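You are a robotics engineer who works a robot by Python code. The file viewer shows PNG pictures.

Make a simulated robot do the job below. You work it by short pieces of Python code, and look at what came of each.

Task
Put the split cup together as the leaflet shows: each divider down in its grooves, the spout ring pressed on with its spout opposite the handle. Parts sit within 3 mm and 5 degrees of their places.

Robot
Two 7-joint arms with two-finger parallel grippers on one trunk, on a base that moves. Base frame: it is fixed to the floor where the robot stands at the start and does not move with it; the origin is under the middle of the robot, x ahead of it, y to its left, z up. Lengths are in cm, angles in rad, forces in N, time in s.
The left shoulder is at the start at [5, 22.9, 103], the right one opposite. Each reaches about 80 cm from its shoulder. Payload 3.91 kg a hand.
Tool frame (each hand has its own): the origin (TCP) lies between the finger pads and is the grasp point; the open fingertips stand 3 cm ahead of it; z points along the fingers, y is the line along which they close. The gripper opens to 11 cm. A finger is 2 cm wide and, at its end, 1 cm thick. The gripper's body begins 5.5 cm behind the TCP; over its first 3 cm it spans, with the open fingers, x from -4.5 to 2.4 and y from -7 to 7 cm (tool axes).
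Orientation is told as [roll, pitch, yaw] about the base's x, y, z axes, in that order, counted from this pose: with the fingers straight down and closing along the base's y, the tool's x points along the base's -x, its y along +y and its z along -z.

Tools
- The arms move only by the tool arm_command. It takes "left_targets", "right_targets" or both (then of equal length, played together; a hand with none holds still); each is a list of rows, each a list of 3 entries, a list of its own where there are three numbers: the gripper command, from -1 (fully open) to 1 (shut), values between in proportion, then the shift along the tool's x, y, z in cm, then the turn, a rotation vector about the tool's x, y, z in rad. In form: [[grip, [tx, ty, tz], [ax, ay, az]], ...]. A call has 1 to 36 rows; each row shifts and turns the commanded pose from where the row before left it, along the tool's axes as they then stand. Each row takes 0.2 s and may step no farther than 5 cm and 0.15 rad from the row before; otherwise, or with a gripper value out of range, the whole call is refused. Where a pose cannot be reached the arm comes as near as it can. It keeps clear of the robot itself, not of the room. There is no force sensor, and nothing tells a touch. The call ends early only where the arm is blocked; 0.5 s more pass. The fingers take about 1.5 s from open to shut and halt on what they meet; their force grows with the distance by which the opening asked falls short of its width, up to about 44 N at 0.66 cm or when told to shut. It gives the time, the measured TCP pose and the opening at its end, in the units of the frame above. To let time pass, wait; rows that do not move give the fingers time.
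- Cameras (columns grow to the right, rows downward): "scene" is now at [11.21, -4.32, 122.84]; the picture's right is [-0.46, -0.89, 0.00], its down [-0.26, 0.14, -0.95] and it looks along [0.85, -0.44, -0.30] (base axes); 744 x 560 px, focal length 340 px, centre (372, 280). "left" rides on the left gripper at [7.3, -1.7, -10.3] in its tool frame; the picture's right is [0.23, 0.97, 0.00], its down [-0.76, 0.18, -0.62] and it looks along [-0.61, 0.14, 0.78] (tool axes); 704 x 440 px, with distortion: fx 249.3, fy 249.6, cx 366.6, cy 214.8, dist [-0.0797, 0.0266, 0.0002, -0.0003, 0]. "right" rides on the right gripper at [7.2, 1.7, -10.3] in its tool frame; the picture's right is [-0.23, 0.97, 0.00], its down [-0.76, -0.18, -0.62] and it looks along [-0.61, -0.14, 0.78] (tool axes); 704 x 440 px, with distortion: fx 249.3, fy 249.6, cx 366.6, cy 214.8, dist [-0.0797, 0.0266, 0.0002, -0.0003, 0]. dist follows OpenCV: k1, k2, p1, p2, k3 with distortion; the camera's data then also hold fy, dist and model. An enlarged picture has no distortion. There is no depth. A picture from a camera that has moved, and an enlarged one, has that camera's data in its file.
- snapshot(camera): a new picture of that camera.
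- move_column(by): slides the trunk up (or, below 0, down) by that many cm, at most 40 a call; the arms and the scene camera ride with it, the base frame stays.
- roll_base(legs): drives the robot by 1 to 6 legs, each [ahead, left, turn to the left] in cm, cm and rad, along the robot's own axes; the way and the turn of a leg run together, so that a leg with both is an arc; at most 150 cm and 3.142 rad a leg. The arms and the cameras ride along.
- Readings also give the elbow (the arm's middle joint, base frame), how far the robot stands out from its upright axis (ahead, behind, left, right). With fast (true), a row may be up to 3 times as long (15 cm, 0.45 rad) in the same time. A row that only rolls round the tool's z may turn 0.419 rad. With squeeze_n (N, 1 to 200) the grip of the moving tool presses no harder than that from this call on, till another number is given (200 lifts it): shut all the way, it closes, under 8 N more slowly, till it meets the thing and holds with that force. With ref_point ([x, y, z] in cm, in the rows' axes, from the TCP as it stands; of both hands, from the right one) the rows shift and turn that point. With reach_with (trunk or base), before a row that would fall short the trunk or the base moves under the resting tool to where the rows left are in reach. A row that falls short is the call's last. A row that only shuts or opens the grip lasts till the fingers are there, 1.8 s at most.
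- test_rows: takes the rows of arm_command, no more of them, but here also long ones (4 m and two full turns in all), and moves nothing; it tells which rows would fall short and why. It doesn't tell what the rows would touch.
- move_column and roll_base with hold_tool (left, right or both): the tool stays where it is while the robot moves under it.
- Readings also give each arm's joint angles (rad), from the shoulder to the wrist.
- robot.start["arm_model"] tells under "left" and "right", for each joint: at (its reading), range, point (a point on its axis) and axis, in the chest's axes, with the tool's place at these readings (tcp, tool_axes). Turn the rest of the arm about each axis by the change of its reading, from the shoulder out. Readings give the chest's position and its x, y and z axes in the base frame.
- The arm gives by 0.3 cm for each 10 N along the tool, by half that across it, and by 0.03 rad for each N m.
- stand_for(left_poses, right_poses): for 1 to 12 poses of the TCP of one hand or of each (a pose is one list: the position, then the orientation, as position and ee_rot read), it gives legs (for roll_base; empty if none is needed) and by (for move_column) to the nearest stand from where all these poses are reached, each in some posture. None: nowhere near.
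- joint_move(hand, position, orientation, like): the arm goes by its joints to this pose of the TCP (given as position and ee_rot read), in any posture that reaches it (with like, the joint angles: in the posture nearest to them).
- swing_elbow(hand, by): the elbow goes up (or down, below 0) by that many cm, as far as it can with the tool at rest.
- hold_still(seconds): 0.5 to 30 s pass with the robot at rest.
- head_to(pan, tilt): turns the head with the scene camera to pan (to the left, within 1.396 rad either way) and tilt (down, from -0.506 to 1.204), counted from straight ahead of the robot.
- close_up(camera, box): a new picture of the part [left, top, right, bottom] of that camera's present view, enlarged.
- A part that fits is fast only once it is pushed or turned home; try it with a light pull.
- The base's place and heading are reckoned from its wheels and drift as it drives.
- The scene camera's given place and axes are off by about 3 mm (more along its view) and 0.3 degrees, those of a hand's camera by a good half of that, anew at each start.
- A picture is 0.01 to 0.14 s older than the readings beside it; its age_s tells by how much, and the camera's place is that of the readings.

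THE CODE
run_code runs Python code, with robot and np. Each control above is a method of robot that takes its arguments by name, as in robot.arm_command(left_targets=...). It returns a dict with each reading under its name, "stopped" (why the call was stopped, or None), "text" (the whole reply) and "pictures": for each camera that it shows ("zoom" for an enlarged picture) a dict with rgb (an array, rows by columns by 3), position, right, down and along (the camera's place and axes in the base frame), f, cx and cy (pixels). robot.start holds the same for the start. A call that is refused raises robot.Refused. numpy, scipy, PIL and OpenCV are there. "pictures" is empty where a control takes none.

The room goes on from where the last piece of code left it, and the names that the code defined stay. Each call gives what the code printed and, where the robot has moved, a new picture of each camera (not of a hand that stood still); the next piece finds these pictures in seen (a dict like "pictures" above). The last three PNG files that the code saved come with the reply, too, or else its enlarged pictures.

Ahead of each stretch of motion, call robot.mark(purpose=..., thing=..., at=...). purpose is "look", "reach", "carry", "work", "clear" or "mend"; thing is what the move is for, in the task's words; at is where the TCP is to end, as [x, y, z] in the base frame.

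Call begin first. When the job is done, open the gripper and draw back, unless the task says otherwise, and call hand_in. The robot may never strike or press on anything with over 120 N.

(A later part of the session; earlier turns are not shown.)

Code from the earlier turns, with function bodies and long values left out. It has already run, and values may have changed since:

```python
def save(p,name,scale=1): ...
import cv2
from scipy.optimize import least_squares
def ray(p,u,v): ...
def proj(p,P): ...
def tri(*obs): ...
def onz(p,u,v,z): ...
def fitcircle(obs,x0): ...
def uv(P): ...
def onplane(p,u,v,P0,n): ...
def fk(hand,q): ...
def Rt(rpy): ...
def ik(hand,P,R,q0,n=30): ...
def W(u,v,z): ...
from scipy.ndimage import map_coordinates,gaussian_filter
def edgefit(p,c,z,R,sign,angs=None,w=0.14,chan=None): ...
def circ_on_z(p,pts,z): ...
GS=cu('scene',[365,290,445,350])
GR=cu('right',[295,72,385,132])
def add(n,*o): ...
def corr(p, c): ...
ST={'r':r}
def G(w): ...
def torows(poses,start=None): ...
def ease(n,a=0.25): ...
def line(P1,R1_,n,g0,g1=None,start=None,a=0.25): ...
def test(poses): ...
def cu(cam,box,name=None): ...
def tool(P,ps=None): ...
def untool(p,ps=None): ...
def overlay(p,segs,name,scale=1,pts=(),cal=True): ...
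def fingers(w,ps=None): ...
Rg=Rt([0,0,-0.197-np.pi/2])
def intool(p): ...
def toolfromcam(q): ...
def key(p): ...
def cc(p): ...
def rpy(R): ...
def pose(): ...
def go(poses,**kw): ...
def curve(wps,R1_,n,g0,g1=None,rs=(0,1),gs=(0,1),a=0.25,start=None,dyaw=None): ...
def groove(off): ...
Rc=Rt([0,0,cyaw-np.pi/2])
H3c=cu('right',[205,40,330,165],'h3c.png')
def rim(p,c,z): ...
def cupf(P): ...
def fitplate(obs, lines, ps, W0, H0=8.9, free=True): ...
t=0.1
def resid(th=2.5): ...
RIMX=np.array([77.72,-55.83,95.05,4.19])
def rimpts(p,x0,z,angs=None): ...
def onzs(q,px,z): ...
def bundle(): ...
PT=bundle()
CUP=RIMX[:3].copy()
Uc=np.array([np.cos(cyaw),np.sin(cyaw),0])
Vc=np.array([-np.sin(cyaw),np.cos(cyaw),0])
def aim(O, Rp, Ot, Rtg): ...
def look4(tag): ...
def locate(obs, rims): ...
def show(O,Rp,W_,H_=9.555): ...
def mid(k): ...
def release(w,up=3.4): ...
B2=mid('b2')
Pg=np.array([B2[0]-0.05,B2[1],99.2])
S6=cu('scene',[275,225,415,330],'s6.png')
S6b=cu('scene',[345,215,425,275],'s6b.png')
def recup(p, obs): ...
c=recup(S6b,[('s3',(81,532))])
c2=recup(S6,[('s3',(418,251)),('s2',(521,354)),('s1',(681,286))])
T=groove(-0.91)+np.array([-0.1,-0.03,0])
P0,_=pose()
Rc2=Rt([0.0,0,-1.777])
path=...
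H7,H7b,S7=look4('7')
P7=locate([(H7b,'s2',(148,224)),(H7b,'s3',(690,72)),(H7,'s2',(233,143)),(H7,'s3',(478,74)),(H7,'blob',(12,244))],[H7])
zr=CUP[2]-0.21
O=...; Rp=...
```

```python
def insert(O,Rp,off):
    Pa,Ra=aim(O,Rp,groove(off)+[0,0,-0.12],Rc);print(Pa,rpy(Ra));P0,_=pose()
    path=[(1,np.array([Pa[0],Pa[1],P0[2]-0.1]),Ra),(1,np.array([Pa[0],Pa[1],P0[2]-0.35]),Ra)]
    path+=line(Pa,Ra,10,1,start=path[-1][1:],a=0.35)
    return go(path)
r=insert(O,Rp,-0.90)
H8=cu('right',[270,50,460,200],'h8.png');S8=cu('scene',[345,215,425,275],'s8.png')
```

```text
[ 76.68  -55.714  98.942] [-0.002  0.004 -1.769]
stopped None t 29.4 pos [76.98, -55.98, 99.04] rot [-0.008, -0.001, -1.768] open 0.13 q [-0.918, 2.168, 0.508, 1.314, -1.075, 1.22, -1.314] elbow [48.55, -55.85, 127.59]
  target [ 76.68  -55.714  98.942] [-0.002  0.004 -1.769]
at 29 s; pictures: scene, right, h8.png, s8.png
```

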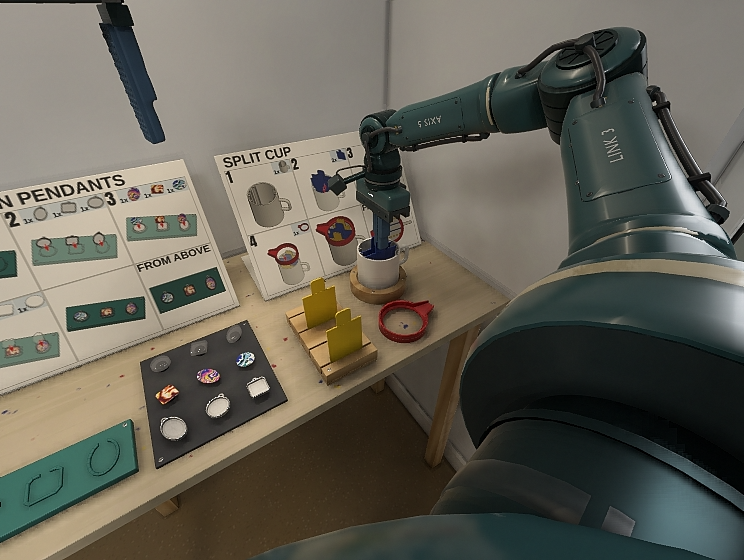

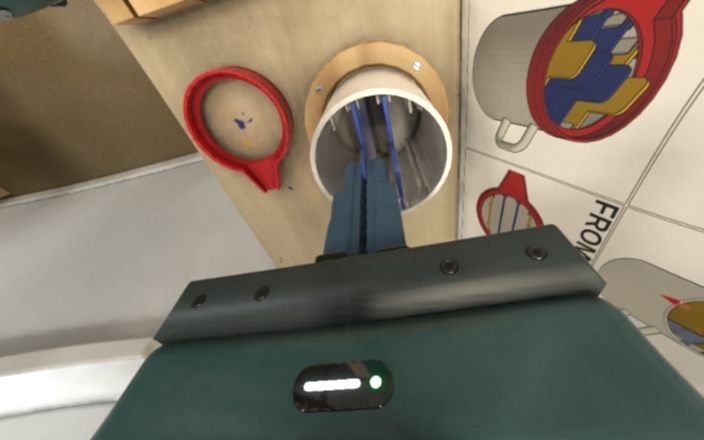

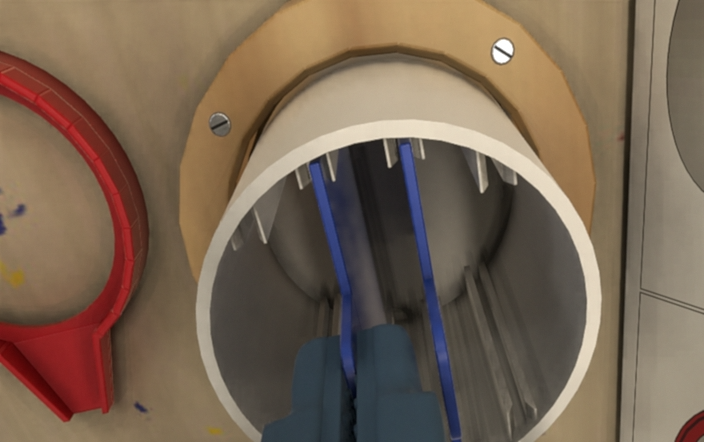

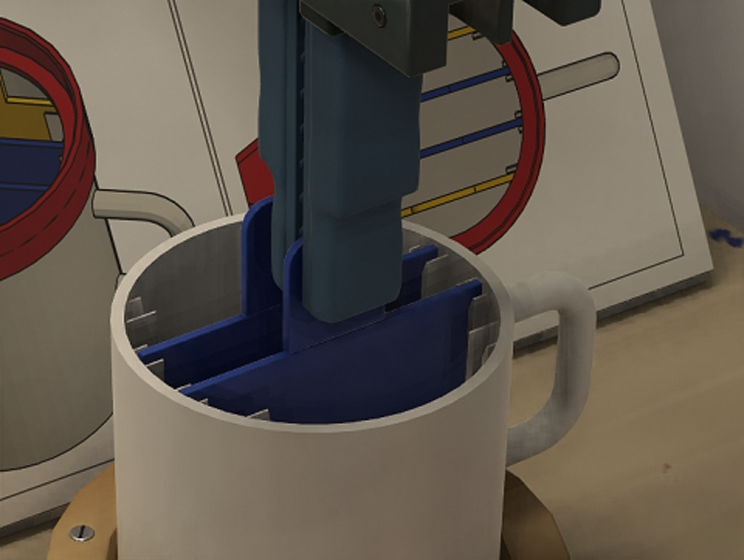

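```python
ST['thing']='second blue divider'
r=release(0.7)
def fetch(k,thing):
    B=mid(k);Pg=np.array([B[0]-0.15,B[1]+0.03,99.15]);P0,_=pose()
    robot.mark(purpose='reach',thing=thing,at=list(Pg));d=Pg-P0
    path=curve([[P0[0]+0.15*d[0],P0[1]+4,103.3],[Pg[0]-0.12*d[0],Pg[1]-3.5,103.4],[Pg[0],Pg[1]-0.3,102.4],[Pg[0],Pg[1],101.2],Pg],Rg,11,G(0.7),G(1.6),gs=(0,0.5))+[(1,Pg,Rg)]
    return go(path)
r=fetch('y2','yellow divider')
H9=cu('right',[300,70,450,230],'h9.png');S9=cu('scene',[275,225,415,330],'s9.png');S9b=cu('scene',[345,215,425,275],'s9b.png')
```

```text
stopped None t 30.9 pos [76.83, -55.85, 102.66] rot [-0.008, 0.0, -1.768] open 0.66 q [-0.838, 2.171, 0.504, 1.314, -1.066, 1.299, -1.316] elbow [47.57, -55.69, 128.89]
  target [ 76.68  -55.714 102.342] [-0.002  0.004 -1.769]
stopped None t 34.4 pos [75.14, -38.62, 99.08] rot [-0.005, -0.001, -1.769] open 0.11 q [-0.862, 2.377, 0.541, 1.714, -1.087, 1.072, -0.812] elbow [51.47, -51.55, 131.7]
  target [ 75.143 -38.5    99.15 ] [ 0.     0.    -1.768]
at 34 s; pictures: scene, right, h9.png, s9.png, s9b.png
```

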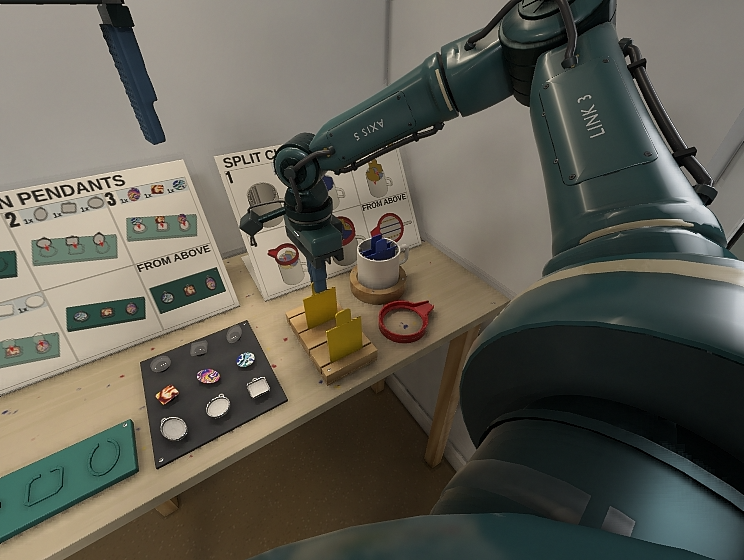

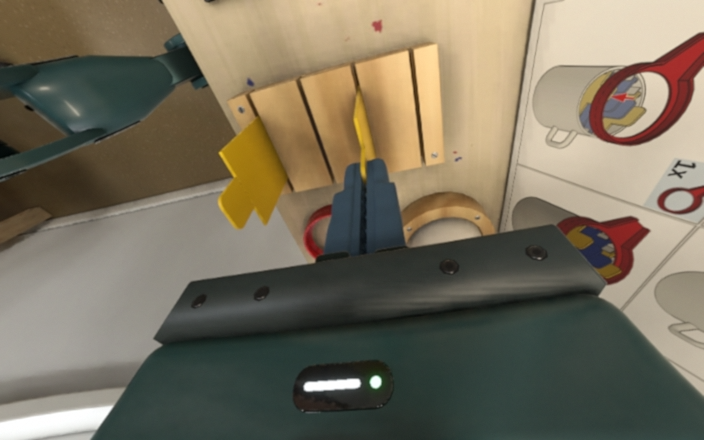

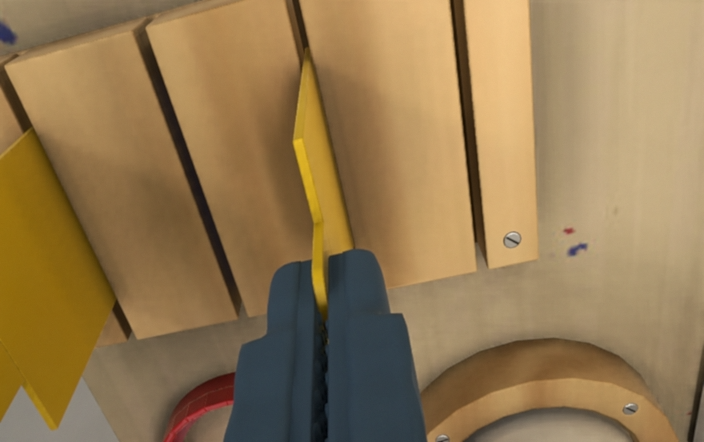

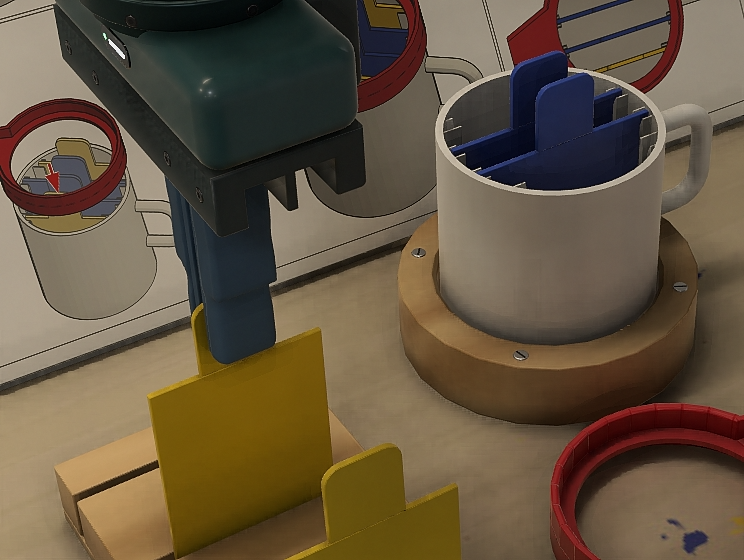

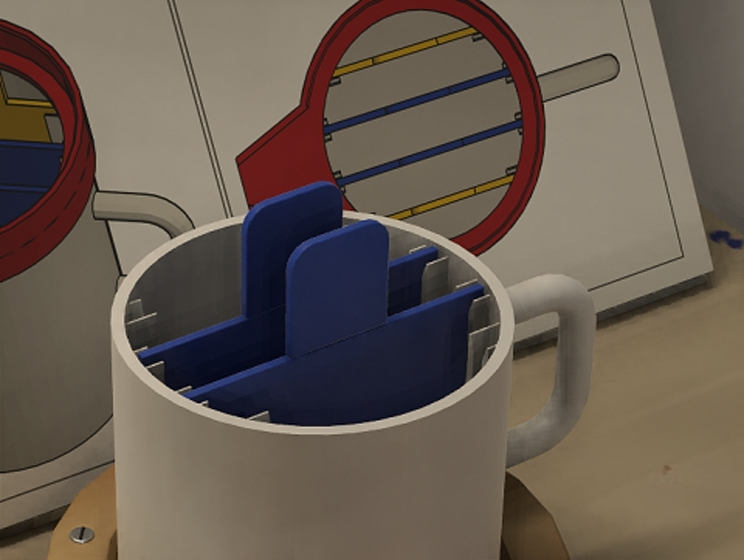

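```python
c=recup(S9b,[('s3',(81,535))]);c2=recup(S9,[('s3',(418,253)),('s2',(521,356)),('s1',(681,287))]);print(c,c2,CUP)
CUP[:2]=(c+c2)/2;RIMX[:2]=CUP[:2]
def cupw(u,v,z): return np.array([*(CUP+u*Uc+v*Vc)[:2],z])
P0,_=pose();a=cupf(P0);print(a)
T=groove(2.6)+np.array([-0.18,-0.03,0]);Rc2=Rt([0.0,0.002,-1.773])
path=curve([[P0[0],P0[1],103],cupw(a[0]+0.8,a[1]-1,108),cupw(-2,11,111.5),cupw(2.1,4,111.6),[T[0],T[1],109.1]],Rc2,15,1,rs=(0.15,0.9))
print(np.array([cupf(p[1]) for p in path]))
robot.mark(purpose='carry',thing='yellow divider',at=[T[0],T[1],98.9])
r=go(path)
H10=cu('right',[240,35,430,170],'h10.png');H10b=cu('right',[300,50,385,103],'h10b.png');S10=cu('scene',[345,215,412,265],'s10.png')
```

```text
screw check [array([0.016, 0.027, 0.   ])]
[ 77.727 -55.863   4.185] 0.006866987802762292 108
screw check [array([0.026, 0.036, 0.   ]), array([-0.015,  0.024,  0.   ]), array([ 0.022, -0.029,  0.   ])]
[ 77.748 -55.874   4.183] 0.007230345729613674 109
[ 77.71  -55.891] [ 77.737 -55.884] [ 77.762 -55.837  95.125]
[-6.    16.522  4.025]
[[-6.    16.522  4.371]
 [-6.    16.522  5.396]
 [-6.    16.522  7.085]
 [-5.902 16.403  9.472]
 [-5.447 15.837 12.009]
 [-4.723 14.89  13.914]
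 [-3.424 13.094 15.58 ]
 [-2.025 11.038 16.373]
 [-0.587  8.982 16.427]
 [ 0.912  6.759 16.46 ]
 [ 1.972  4.502 16.474]
 [ 2.364  2.484 16.002]
 [ 2.479  1.063 14.953]
 [ 2.456  0.215 14.217]
 [ 2.43  -0.065 13.975]]
stopped None t 37.7 pos [80.21, -56.79, 109.15] rot [0.001, 0.001, -1.769] open 0.13 q [-0.867, 2.297, 0.569, 1.051, -0.97, 1.45, -1.433] elbow [50.32, -53.15, 130.39]
  target [ 80.091 -56.437 109.1  ] [ 0.     0.002 -1.773]
at 38 s; pictures: scene, right, h10.png, h10b.png, s10.png
```

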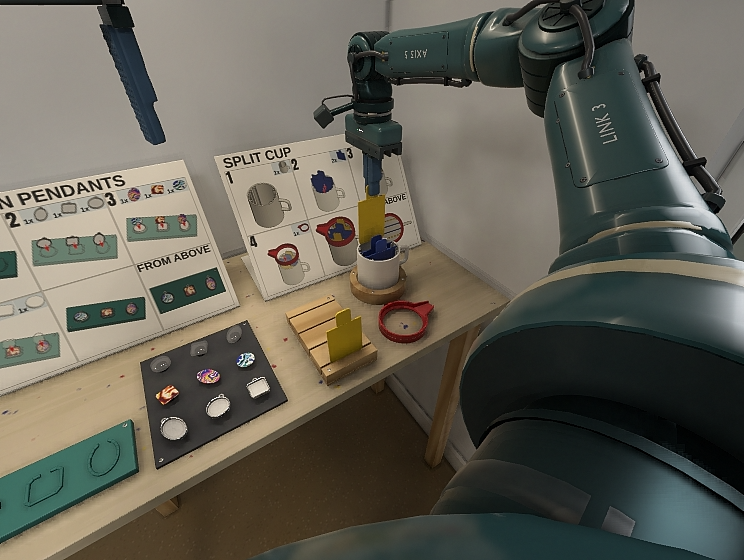

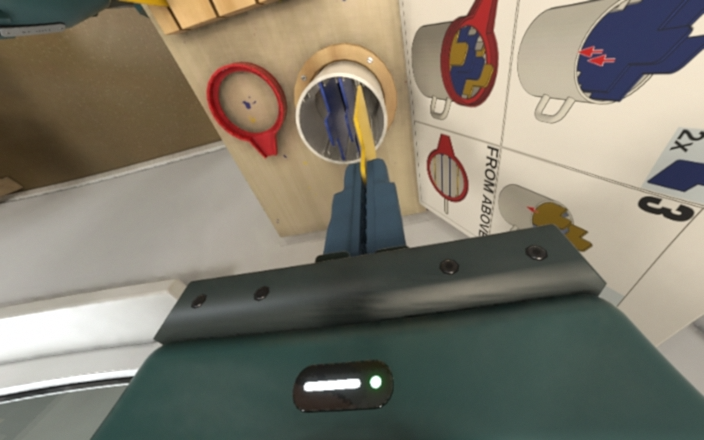

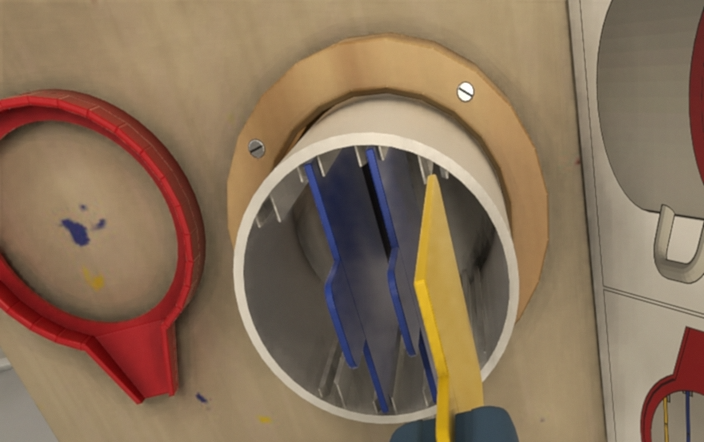

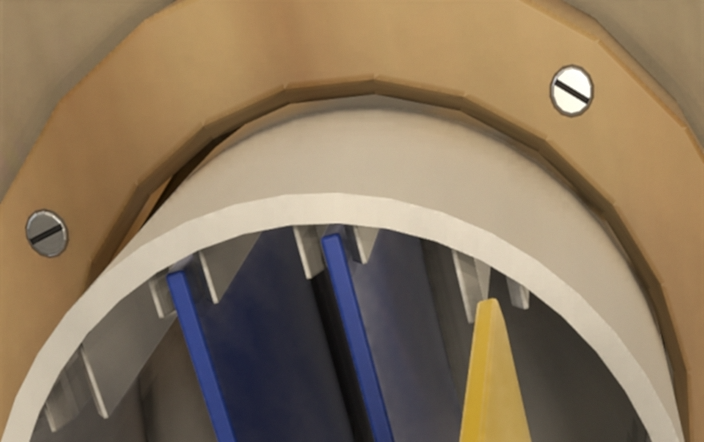

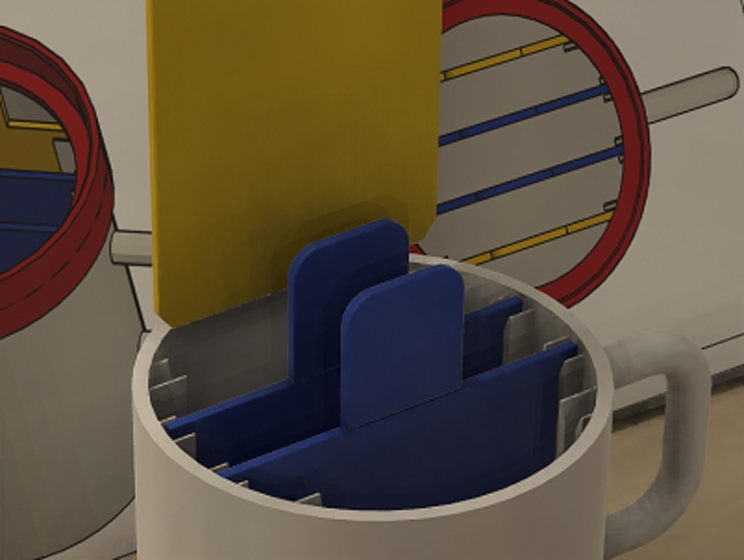

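```python
P10=locate([(H10b,'s2',(46,233)),(H10b,'s3',(572,90)),(H10,'s2',(256,148)),(H10,'s3',(466,91)),(H10,'blob',(76,231))],[H10])
locate([],[S10])
print('ribs hand',[cupf(onz(cc(H10b),*q,zr))[:2] for q in [(524,307),(473,322),(363,263),(310,278),(217,302),(163,317),(105,417)]])
print('ribs scene l',[cupf(onz(cc(S10),*q,zr))[:2] for q in [(168,359),(187,375),(195,434),(228,464),(247,482),(319,493)]])
print('ribs scene r',[cupf(onz(cc(S10),*q,zr))[:2] for q in [(509,317),(562,363),(560,403)]])
O,Rp,xq=fitplate([(S10,lambda W,H,c:[W/2,t,H-c],(154,310)),(S10,lambda W,H,c:[W/2-c,-t,H],(175,327)),(S10,lambda W,H,c:[-W/2,-t,H-c],(437,216)),(S10,lambda W,H,c:[-W/2+c,-t,H],(424,237)),(H10,lambda W,H,c:[W/2,0,0],(419,282)),(H10b,lambda W,H,c:[W/2,0,H-c],(488,300))],[(H10,lambda W,H,c:[[W/2,0,0],[-W/2,0,0]],(444,374))],P10,6.24,9.555,False)
show(O,Rp,6.24)
```

```text
[ 77.643 -56.006   4.156] 0.0037354714588326843 111 108
nui [ 0.052 -0.041 -0.246  0.001  0.    -0.002] max res 3.069352388954358
tool [ 80.211 -56.47  109.306] [ 0.002  0.001 -1.769]
[ 77.749 -55.875   4.184] 0.004131618767451606 95 90
nui [ 0.011  0.004 -0.003 -0.     0.     0.   ] max res 0.6801593917546533
ribs hand [array([2.899, 2.715]), array([2.282, 2.694]), array([1.201, 3.573]), array([0.562, 3.561]), array([-0.565,  3.565]), array([-1.231,  3.556]), array([-2.284,  2.683])]
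ribs scene l [array([2.915, 2.687]), array([2.259, 2.671]), array([0.525, 3.569]), array([-0.614,  3.57 ]), array([-1.278,  3.582]), array([-2.271,  2.678])]
ribs scene r [array([ 0.599, -3.564]), array([-1.24 , -3.479]), array([-2.303, -2.658])]
plate in tool [ 0.059  0.013  3.804 -0.001 -0.003 -0.001  6.274  9.557  0.327] res [ 1.1  0.1 -0.2  0.3 -0.1 -0.1 -0.2  0.4 -0.3 -1.3 -0.   1.1 -0.9  0.1  0.2 -0.7 -0.2  1.  -0.6]
[2.592 3.087 0.814]
[ 2.616 -3.153  0.829]
[ 2.562  3.109 10.369]
[ 2.586 -3.131 10.384]
at 38 s; pictures: none, as the robot has not moved
```

```python
r=insert(O,Rp,2.59)
H11=cu('right',[250,50,440,200],'h11.png');S11=cu('scene',[345,215,425,275],'s11.png')
```

```text
[ 80.119 -56.439  98.604] [-0.003  0.004 -1.777]
stopped None t 40.4 pos [80.2, -56.6, 98.83] rot [-0.005, 0.002, -1.778] open 0.13 q [-1.061, 2.257, 0.578, 1.11, -0.997, 1.236, -1.398] elbow [51.77, -54.0, 126.78]
  target [ 80.119 -56.439  98.604] [-0.003  0.004 -1.777]
at 40 s; pictures: scene, right, h11.png, s11.png
```

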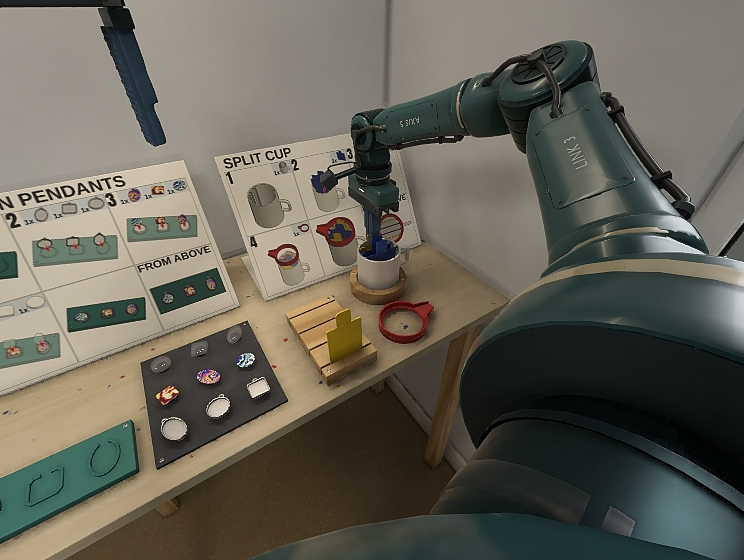

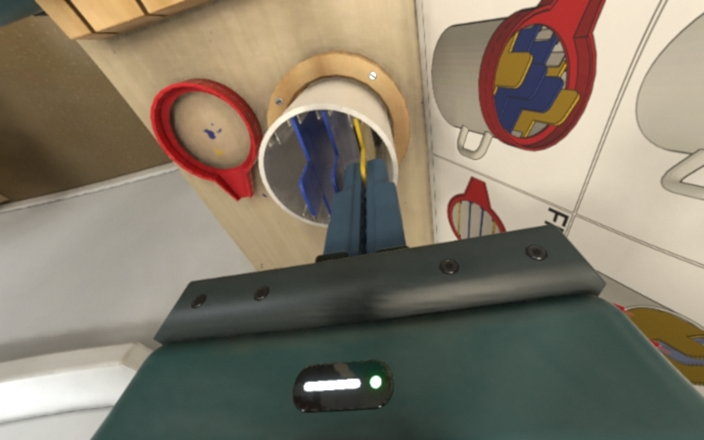

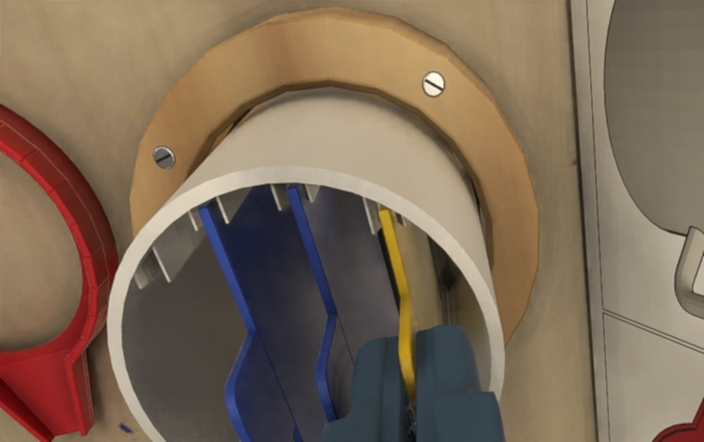

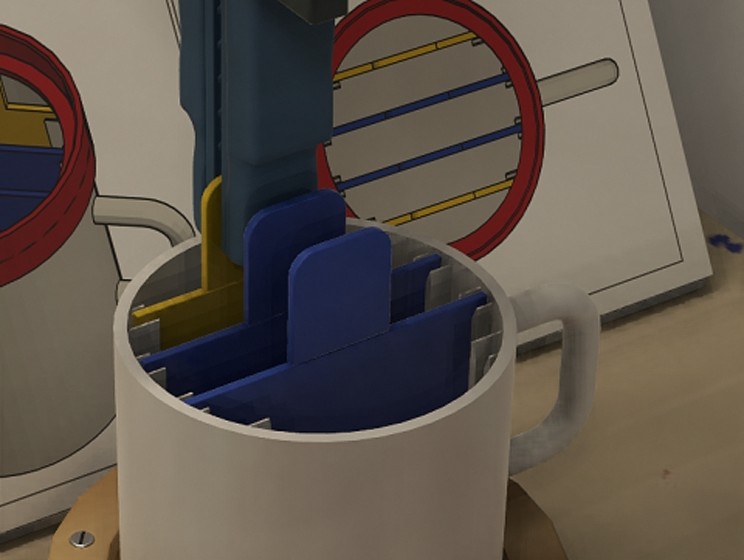

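```python
ST['thing']='yellow divider'
r=release(0.7,3.6)
r=fetch('y1','second yellow divider')
H12=cu('right',[300,70,450,230],'h12.png');S12=cu('scene',[275,225,415,330],'s12.png');S12b=cu('scene',[345,222,417,276],'s12b.png')
```

```text
stopped None t 41.9 pos [80.5, -56.51, 102.2] rot [-0.005, 0.002, -1.778] open 0.66 q [-0.99, 2.267, 0.574, 1.101, -0.99, 1.307, -1.401] elbow [51.24, -54.14, 128.2]
  target [ 80.119 -56.439 102.204] [-0.003  0.004 -1.777]
stopped None t 45.4 pos [66.43, -36.8, 99.3] rot [0.0, 0.001, -1.769] open 0.13 q [-0.682, 2.227, 0.468, 2.098, -1.264, 1.063, -0.555] elbow [46.95, -54.77, 131.99]
  target [ 66.342 -36.719  99.15 ] [ 0.     0.    -1.768]
at 45 s; pictures: scene, right, h12.png, s12.png, s12b.png
```

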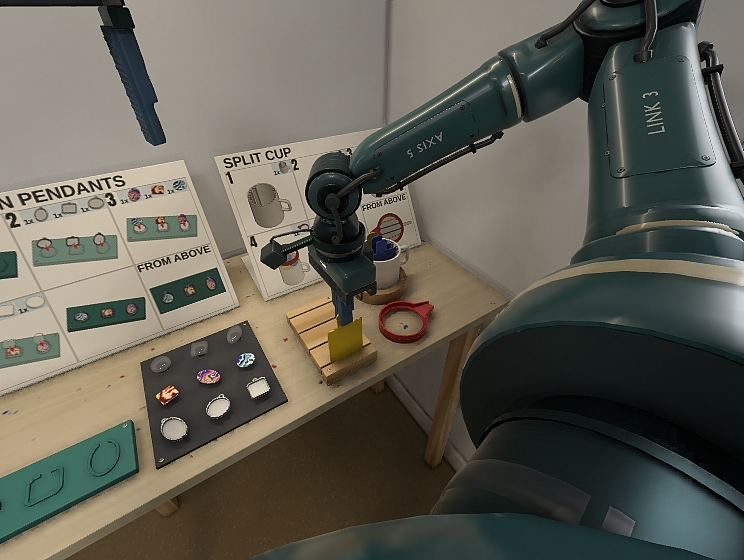

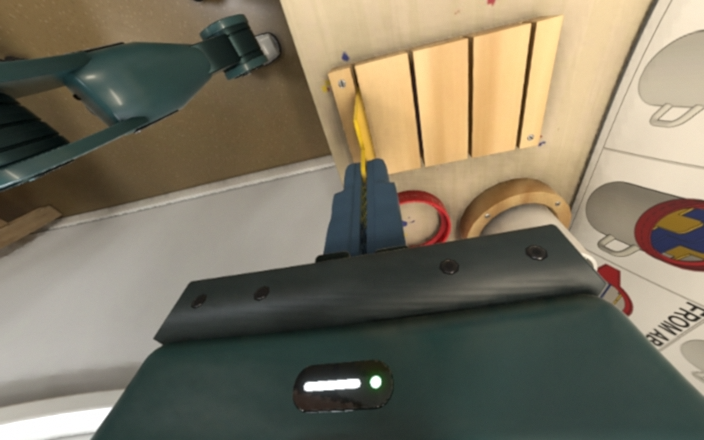

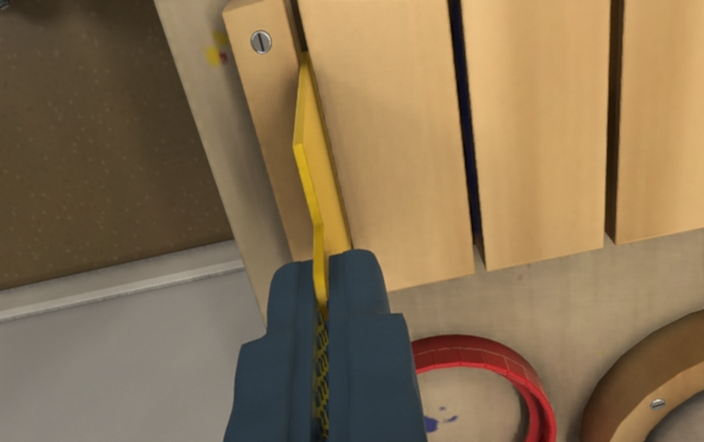

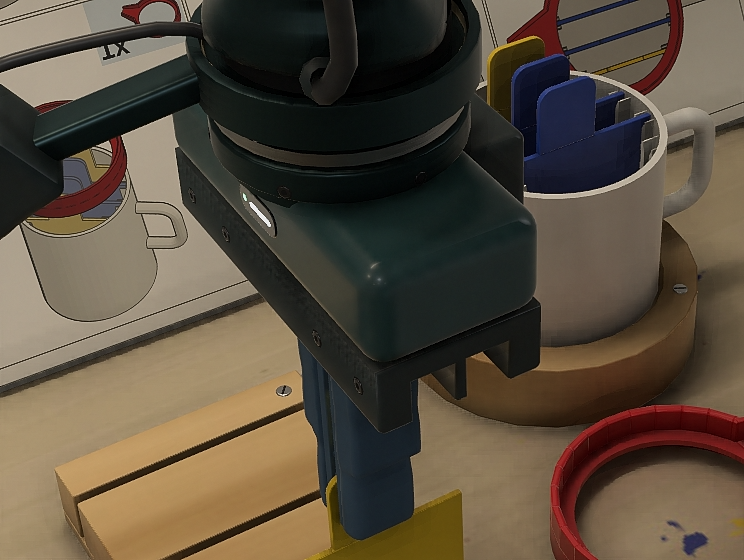

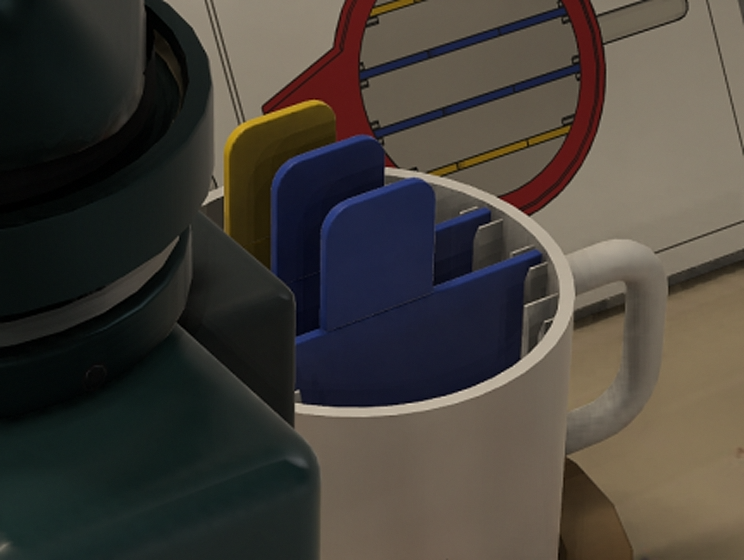

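```python
c=recup(S11,[('s3',(81,539))]);print(c,CUP);CUP[:2]=c;RIMX[:2]=c
print('ribs l',[cupf(onz(cc(S11),*q,zr))[:2] for q in [(158,318),(165,368),(193,393),(210,408),(270,418)]])
print('ribs r',[cupf(onz(cc(S11),*q,zr))[:2] for q in [(432,271),(477,308),(474,342),(489,359)]])
P0,_=pose();a=cupf(P0);print(a)
T=groove(-2.6)+np.array([-0.15,0.0,0]);Rc2=Rt([0.0,0.002,-1.783])
path=curve([[P0[0],P0[1],103],cupw(a[0]+1.2,a[1]-1.3,108),cupw(-10,10.5,110.9),cupw(-4.2,2.6,110.9),[T[0],T[1],109.1]],Rc2,15,1,rs=(0.15,0.9))
print(np.array([cupf(p[1]) for p in path]))
robot.mark(purpose='carry',thing='second yellow divider',at=[T[0],T[1],98.9])
r=go(path)
H13=cu('right',[260,30,470,165],'h13.png');H13b=cu('right',[335,40,430,100],'h13b.png');S13=cu('scene',[348,226,415,276],'s13.png')
```

```text
screw check [array([ 0.046, -0.009,  0.   ])]
[ 77.64  -55.887   4.19 ] 0.003994153546009294 104
[ 77.595 -55.878] [ 77.724 -55.888  95.125]
ribs l [array([2.373, 2.67 ]), array([0.616, 3.575]), array([-0.524,  3.566]), array([-1.199,  3.557]), array([-2.214,  2.673])]
ribs r [array([ 0.599, -3.618]), array([-1.196, -3.582]), array([-2.258, -2.722]), array([-2.975, -2.607])]
[-14.851  16.527   4.025]
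[[-14.851  16.527   4.383]
 [-14.851  16.527   5.437]
 [-14.851  16.527   7.16 ]
 [-14.683  16.352   9.589]
 [-13.987  15.603  12.116]
 [-13.025  14.466  13.817]
 [-11.542  12.543  15.198]
 [ -9.962  10.449  15.775]
 [ -8.399   8.419  15.775]
 [ -6.768   6.296  15.775]
 [ -5.223   4.17   15.775]
 [ -4.008   2.28   15.733]
 [ -3.273   0.983  14.915]
 [ -2.873   0.22   14.202]
 [ -2.747  -0.03   13.975]]
stopped None t 48.9 pos [75.11, -55.66, 109.25] rot [-0.001, 0.004, -1.779] open 0.14 q [-0.651, 2.147, 0.49, 1.361, -1.073, 1.445, -1.285] elbow [45.37, -56.07, 130.92]
  target [ 74.897 -55.359 109.1  ] [ 0.     0.002 -1.783]
at 49 s; pictures: scene, right, h13.png, h13b.png, s13.png
```

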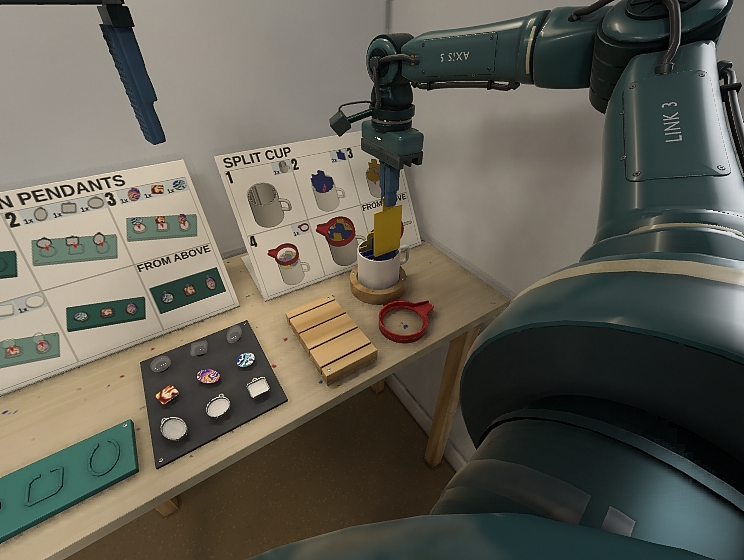

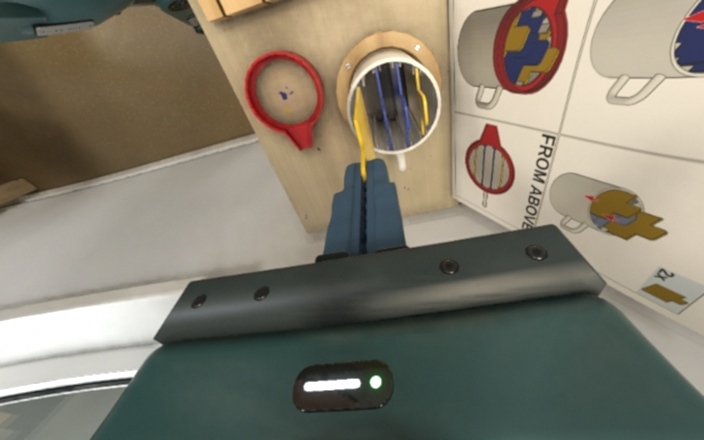

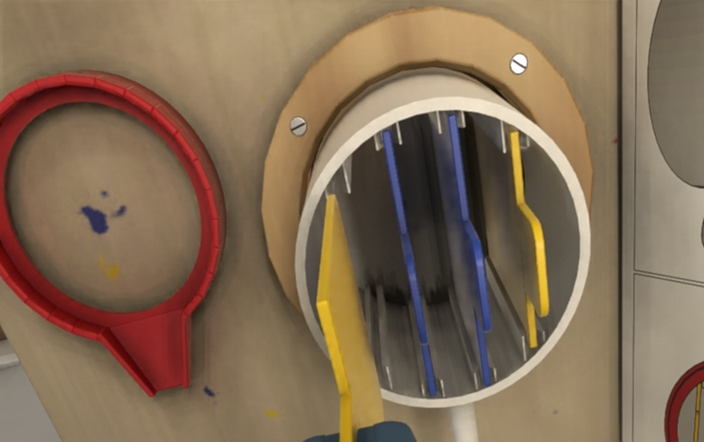

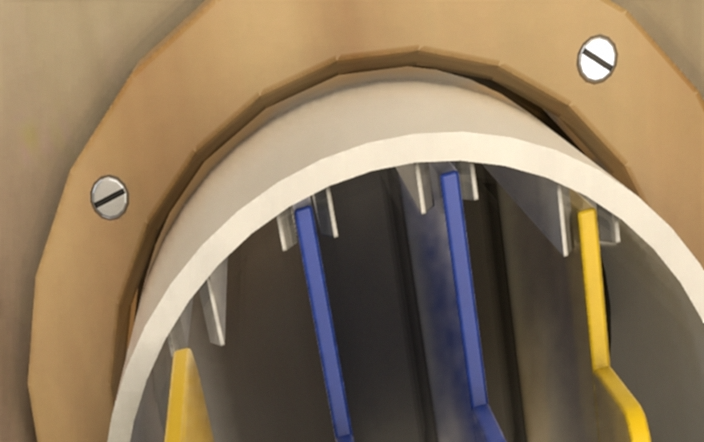

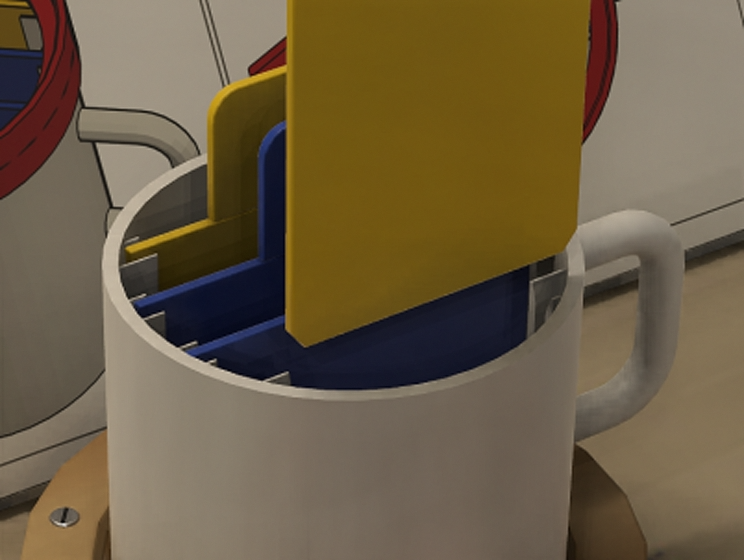

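```python
locate([(S13,'s3',(64,517))],[])
c=recup(S13,[('s3',(64,517))]);print(c,CUP);CUP[:2]=c;RIMX[:2]=c
P13=locate([(H13b,'s2',(109,197)),(H13b,'s3',(597,59)),(H13,'s2',(298,126)),(H13,'s3',(519,64)),(H13,'blob',(95,219))],[H13])
print('ribs hand',[cupf(onz(cc(H13b),*q,zr))[:2] for q in [(617,243),(565,255),(474,200),(423,213),(335,237),(285,250),(219,345)]])
print('plates hand',[cupf(onz(cc(H13),*q,CUP[2]-0.1))[:2] for q in [(387,132),(433,395),(452,115),(487,386),(515,133),(534,347)]])
print('ribs scene l',[cupf(onz(cc(S13),*q,zr))[:2] for q in [(138,237),(157,254),(164,312),(197,342),(216,359),(289,372)]])
print('ribs scene r',[cupf(onz(cc(S13),*q,zr))[:2] for q in [(533,282),(552,302)]])
O,Rp,xq=fitplate([(S13,lambda W,H,c:[W/2,t,H-c],(286,328)),(S13,lambda W,H,c:[W/2-c,-t,H],(307,347)),(S13,lambda W,H,c:[-W/2,-t,H-c],(578,226)),(S13,lambda W,H,c:[-W/2+c,-t,H],(565,248)),(H13,lambda W,H,c:[W/2,0,0],(322,302)),(H13b,lambda W,H,c:[W/2,0,H-c],(183,350))],[(H13,lambda W,H,c:[[W/2,0,0],[-W/2,0,0]],(345,392))],P13,6.24,9.555,False)
show(O,Rp,6.24)
```

```text
nui [ 0.004  0.007  0.    -0.     0.    -0.   ] max res 0.21047801736244764
screw check [array([ 0.018, -0.007,  0.   ])]
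[ 77.615 -55.868   4.185] 0.004096075281300404 80
[ 77.597 -55.862] [ 77.595 -55.878  95.125]
[ 77.687 -55.925   4.189] 0.006509803256989244 109 108
nui [-0.074 -0.016  0.012  0.    -0.001 -0.001] max res 0.9286124029362901
tool [ 75.021 -55.47  109.255] [-0.     0.004 -1.778]
ribs hand [array([2.943, 2.656]), array([2.282, 2.676]), array([1.238, 3.55 ]), array([0.589, 3.56 ]), array([-0.546,  3.56 ]), array([-1.198,  3.567]), array([-2.283,  2.7  ])]
plates hand [array([-0.848,  3.95 ]), array([-0.941, -3.992]), array([0.976, 3.928]), array([ 0.894, -4.099]), array([2.616, 3.096]), array([ 2.567, -3.12 ])]
ribs scene l [array([2.975, 2.665]), array([2.291, 2.666]), array([0.598, 3.562]), array([-0.541,  3.563]), array([-1.178,  3.559]), array([-2.232,  2.674])]
ribs scene r [array([-2.296, -2.704]), array([-3.015, -2.611])]
plate in tool [-0.044 -0.008  3.855  0.007 -0.005 -0.004  6.271  9.558  0.321] res [ 1.   0.1 -0.3 -0.2  0.7 -0.4  0.1  0.8  0.3 -2.1  0.3  1.3 -1.  -0.1 -0.3 -0.6  0.   0.6  0.1]
[-2.672  2.95   0.717]
[-2.688 -3.29   0.723]
[-2.604  2.959 10.272]
[-2.62  -3.281 10.278]
at 49 s; pictures: none, as the robot has not moved
```

```python
cyaw=-0.210;Uc=np.array([np.cos(cyaw),np.sin(cyaw),0]);Vc=np.array([-np.sin(cyaw),np.cos(cyaw),0]);Rc=Rt([0,0,cyaw-np.pi/2])
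r=insert(O,Rp,-2.6)
H14=cu('right',[290,50,480,200],'h14.png');S14=cu('scene',[345,215,425,275],'s14.png');G14=cu('scene',[365,290,445,350],'g14.png');G14h=cu('right',[180,40,340,200]);save(G14h,'/tmp/g14h.png');save(H14,'h14.png');save(S14,'s14.png');save(G14,'g14.png')
```

```text
[ 74.92  -55.177  98.704] [ 0.007  0.003 -1.789]
stopped None t 51.5 pos [75.15, -55.46, 98.85] rot [0.009, -0.002, -1.788] open 0.14 q [-0.838, 2.108, 0.466, 1.436, -1.14, 1.199, -1.23] elbow [46.63, -56.59, 127.74]
  target [ 74.92  -55.177  98.704] [ 0.007  0.003 -1.789]
at 52 s; pictures: scene, right, h14.png, s14.png, g14.png
```

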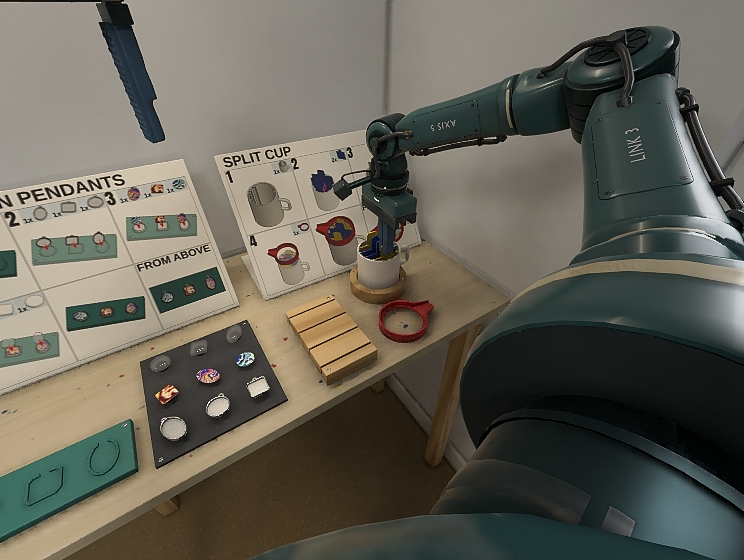

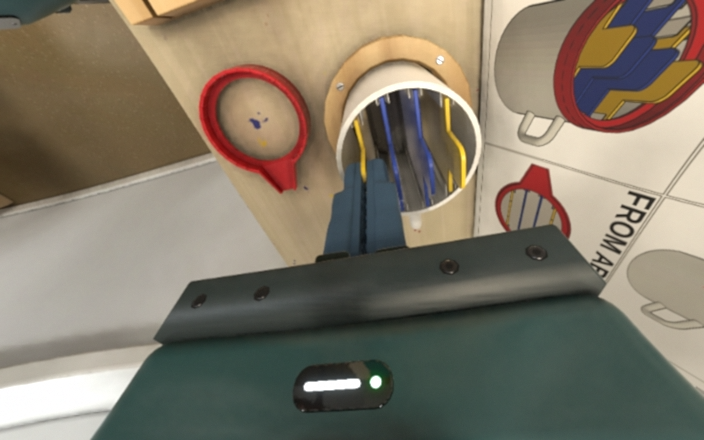

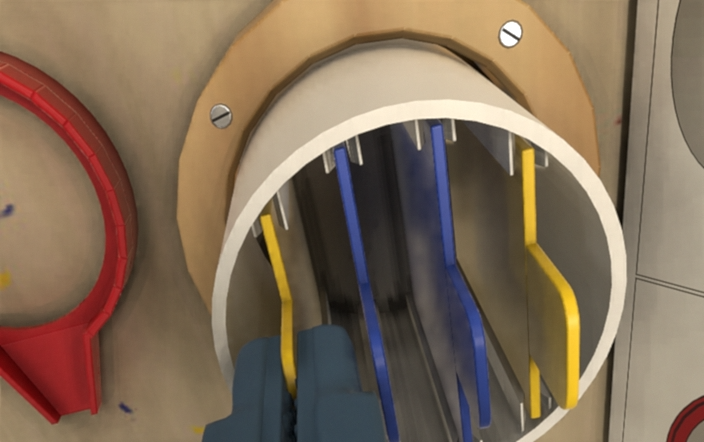

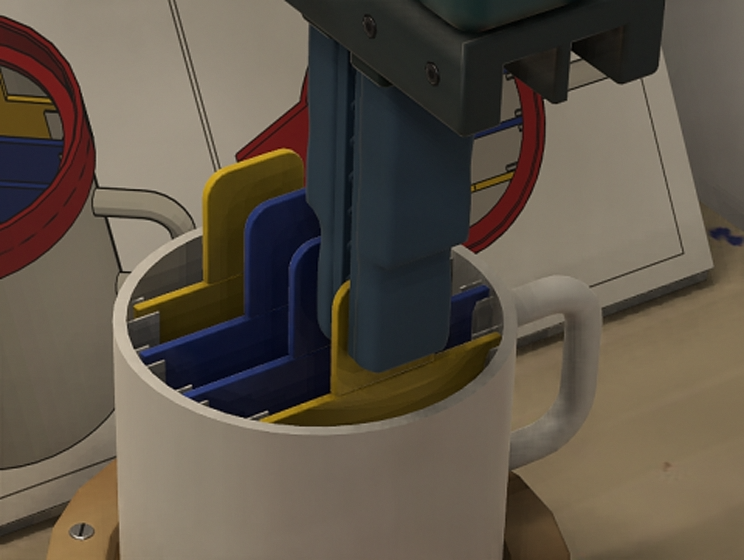

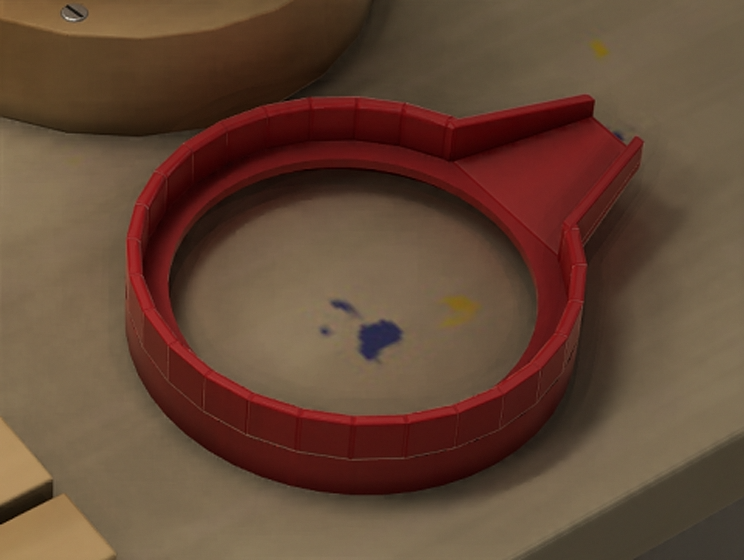

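```python
gs,gr,h3=cc(GS),cc(GR),cc(H3c)
J1=tri((gs,453,122),(gr,237,318),(h3,431,320));J2=tri((gs,571,229),(gr,220,187),(h3,345,335));print(J1,J2,PT['sp1'],PT['sp2'])
print(fitcircle([(gs,[(135,240),(160,176),(222,128),(312,103),(405,107),(581,262),(577,305),(540,370),(458,410),(355,421),(250,398),(171,345),(143,312)]),(gr,[(346,83),(416,98),(473,143),(507,208),(510,280),(487,341),(437,384),(377,399),(313,387),(259,351),(250,127),(280,103)])],[65.8,-50.7,87,4.7]))
print('hole',fitcircle([(gs,[(171,295),(200,225),(260,185),(340,170),(430,185),(500,225),(538,300)]),(gr,[(243,230),(275,140),(355,104),(440,137),(487,240),(455,328),(370,364),(280,325)])],[65.8,-50.7,86.3,3.8]))
def redc(g): return g[...,0]-g[...,1]
ztab=PT['blob'][2];print(ztab)
def silfit(pics,x0):
    pts=[]
    for p in pics:
        g=gaussian_filter(p['rgb'].astype(float),[0.7,0.7,0]);m=((g[...,0]-g[...,1])/(g.sum(2)+1)>0.17).astype(np.uint8)
        cs=max(cv2.findContours(m,cv2.RETR_EXTERNAL,cv2.CHAIN_APPROX_NONE)[0],key=len)[:,0,:].astype(float)[::12]
        ok=(cs[:,0]>2)&(cs[:,1]>2)&(cs[:,0]<m.shape[1]-3)&(cs[:,1]<m.shape[0]-3);cs=cs[ok]
        P=onzs(cc(p),cs,x0[4]-0.8);d=P[:,:2]-x0[:2];d=d@np.array([Uc[:2],Vc[:2]]).T
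        ok=(np.abs(np.arctan2(d[:,0],-d[:,1]))>0.75)&(np.linalg.norm(d,axis=1)<7);pts.append((cc(p),cs[ok]))
    def f(x):
        out=[]
        for q,cs in pts:
            A_=onzs(q,cs,x[3])[:,:2]-x[:2];B_=onzs(q,cs,x[4])[:,:2]-x[:2];D=B_-A_;s=np.clip(-(A_*D).sum(1)/(D*D).sum(1),0,1)
            out.append(np.linalg.norm(A_+D*s[:,None],axis=1)-x[2])
        return np.concatenate(out)
    s=least_squares(f,x0,loss='soft_l1',f_scale=0.02);print(s.x,np.median(np.abs(s.fun)),len(s.fun));return s.x
RG=silfit([GS,GR,H3c,H13],np.array([65.8,-50.7,4.8,85.2,87.2]))
m=(PT['sp1']+PT['sp2'])/2;j=(J1[0]+J2[0])/2
print(np.arctan2(*(m-[*RG[:2],0])[1::-1]),np.arctan2(*(j-[*RG[:2],0])[1::-1]),np.linalg.norm(m[:2]-RG[:2]))
print('flange line z',onplane(gs,355,461,np.array([*RG[:2],0])+RG[2]*np.array([-0.72,0.69,0]),np.array([-0.72,0.69,0])))
```

```text
(array([ 67.032, -55.386,  87.101]), array([0.06, 0.11, 0.07])) (array([ 63.244, -54.583,  87.002]), array([0.12, 0.08, 0.12])) [ 63.696 -57.662  87.369] [ 65.365 -58.033  87.254]
(array([ 65.843, -50.778,  87.22 ,   4.676]), np.float64(0.10110205848875875))
hole (array([ 65.861, -50.851,  85.868,   3.885]), np.float64(0.06944069090004312))
85.12242014450213
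[ 65.834 -50.788   4.754  85.138  87.332] 0.013268994498177644 236
-1.753353980985446 -1.735026574303794 7.17857974513882
flange line z [ 62.67  -47.237  86.183]
at 52 s; pictures: none, as the robot has not moved
```

```python
HC=(PT['s1']+PT['s3'])/2;print('holder',HC,[np.linalg.norm(onz(cc(H13),*q,HC[2])-HC) for q in [(263,200),(440,6),(593,170),(330,55)]])
phi=0.5;Rr=Rt([0,0,phi-np.pi/2]);Pr=np.array([RG[0]-0.12,RG[1]+0.12,88.45])
P0,R0_=pose();st=(P0+[0,0,3.6],R0_)
pathA=curve([[P0[0]-2.5,P0[1]+1.2,103],[Pr[0]+2.0,Pr[1]-0.9,102.7],[Pr[0],Pr[1],99],[Pr[0],Pr[1],94],Pr],Rr,15,G(0.7),-1,rs=(0,0.5),gs=(0.0,0.45),start=st)
for g,P,R in pathA:
    c=(CUP-P)@R;dx=max(-4.5-c[0],c[0]-2.4,0);dy=max(abs(c[1])-7,0);w=11*(1-g)/2
    fd=min(np.hypot(max(abs(c[0])-1.2,0),max(abs(c[1]-s*(w/2+0.85))-0.85,0)) for s in (1,-1))
    print(P,round(w,1),'body-cup',round(np.hypot(dx,dy)-4.48,2),'body z',round(P[2]+5.5,1),'finger-cup axis',round(fd,2),'tip z',round(P[2]-3,1))
Rpl=Rt([0,0,phi-np.pi/2-3.172])
pathB=curve([[Pr[0],Pr[1],94],[Pr[0],Pr[1],99],[Pr[0]+2,Pr[1]-0.9,103],[CUP[0]-3,CUP[1]+1.3,103.6],[CUP[0],CUP[1],102.5],[CUP[0],CUP[1],98]],Rpl,34,1,rs=(0.3,0.85),start=(Pr,Rr),dyaw=-3.172)
print(robot.test_rows(right_targets=torows([(G(.7),*st)]+pathA[2::3]+pathB[1::2]))['text'])
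```

```text
holder [ 77.646 -55.808  88.139] [np.float64(6.141072519543976), np.float64(6.259352361789172), np.float64(6.213547682024354), np.float64(6.068828739489773)]
[ 74.679 -55.064 102.401] 1.0 body-cup -4.48 body z 107.9 finger-cup axis 0.78 tip z 99.4
[ 73.963 -54.725 102.679] 1.8 body-cup -4.48 body z 108.2 finger-cup axis 1.12 tip z 99.7
[ 72.766 -54.147 102.98 ] 3.2 body-cup -4.48 body z 108.5 finger-cup axis 1.62 tip z 100.0
[ 71.005 -53.257 102.975] 5.0 body-cup -4.48 body z 108.5 finger-cup axis 2.81 tip z 100.0
[ 69.048 -52.237 102.863] 7.1 body-cup -3.53 body z 108.4 finger-cup axis 4.64 tip z 99.9
[ 67.531 -51.483 102.639] 9.1 body-cup -1.48 body z 108.1 finger-cup axis 6.36 tip z 99.6
[ 66.288 -50.921 101.088] 11.0 body-cup 0.42 body z 106.6 finger-cup axis 8.12 tip z 98.1
[ 65.714 -50.668  98.922] 11.0 body-cup 1.35 body z 104.4 finger-cup axis 9.09 tip z 95.9
[ 65.714 -50.668  96.924] 11.0 body-cup 1.35 body z 102.4 finger-cup axis 9.09 tip z 93.9
[ 65.714 -50.668  94.834] 11.0 body-cup 1.35 body z 100.3 finger-cup axis 9.09 tip z 91.8
[ 65.714 -50.668  92.78 ] 11.0 body-cup 1.35 body z 98.3 finger-cup axis 9.09 tip z 89.8
[ 65.714 -50.668  90.892] 11.0 body-cup 1.35 body z 96.4 finger-cup axis 9.09 tip z 87.9
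[ 65.714 -50.668  89.532] 11.0 body-cup 1.35 body z 95.0 finger-cup axis 9.09 tip z 86.5
[ 65.714 -50.668  88.719] 11.0 body-cup 1.35 body z 94.2 finger-cup axis 9.09 tip z 85.7
[ 65.714 -50.668  88.45 ] 11.0 body-cup 1.35 body z 94.0 finger-cup axis 9.09 tip z 85.4
every row is in reach
at 52 s; pictures: scene
```

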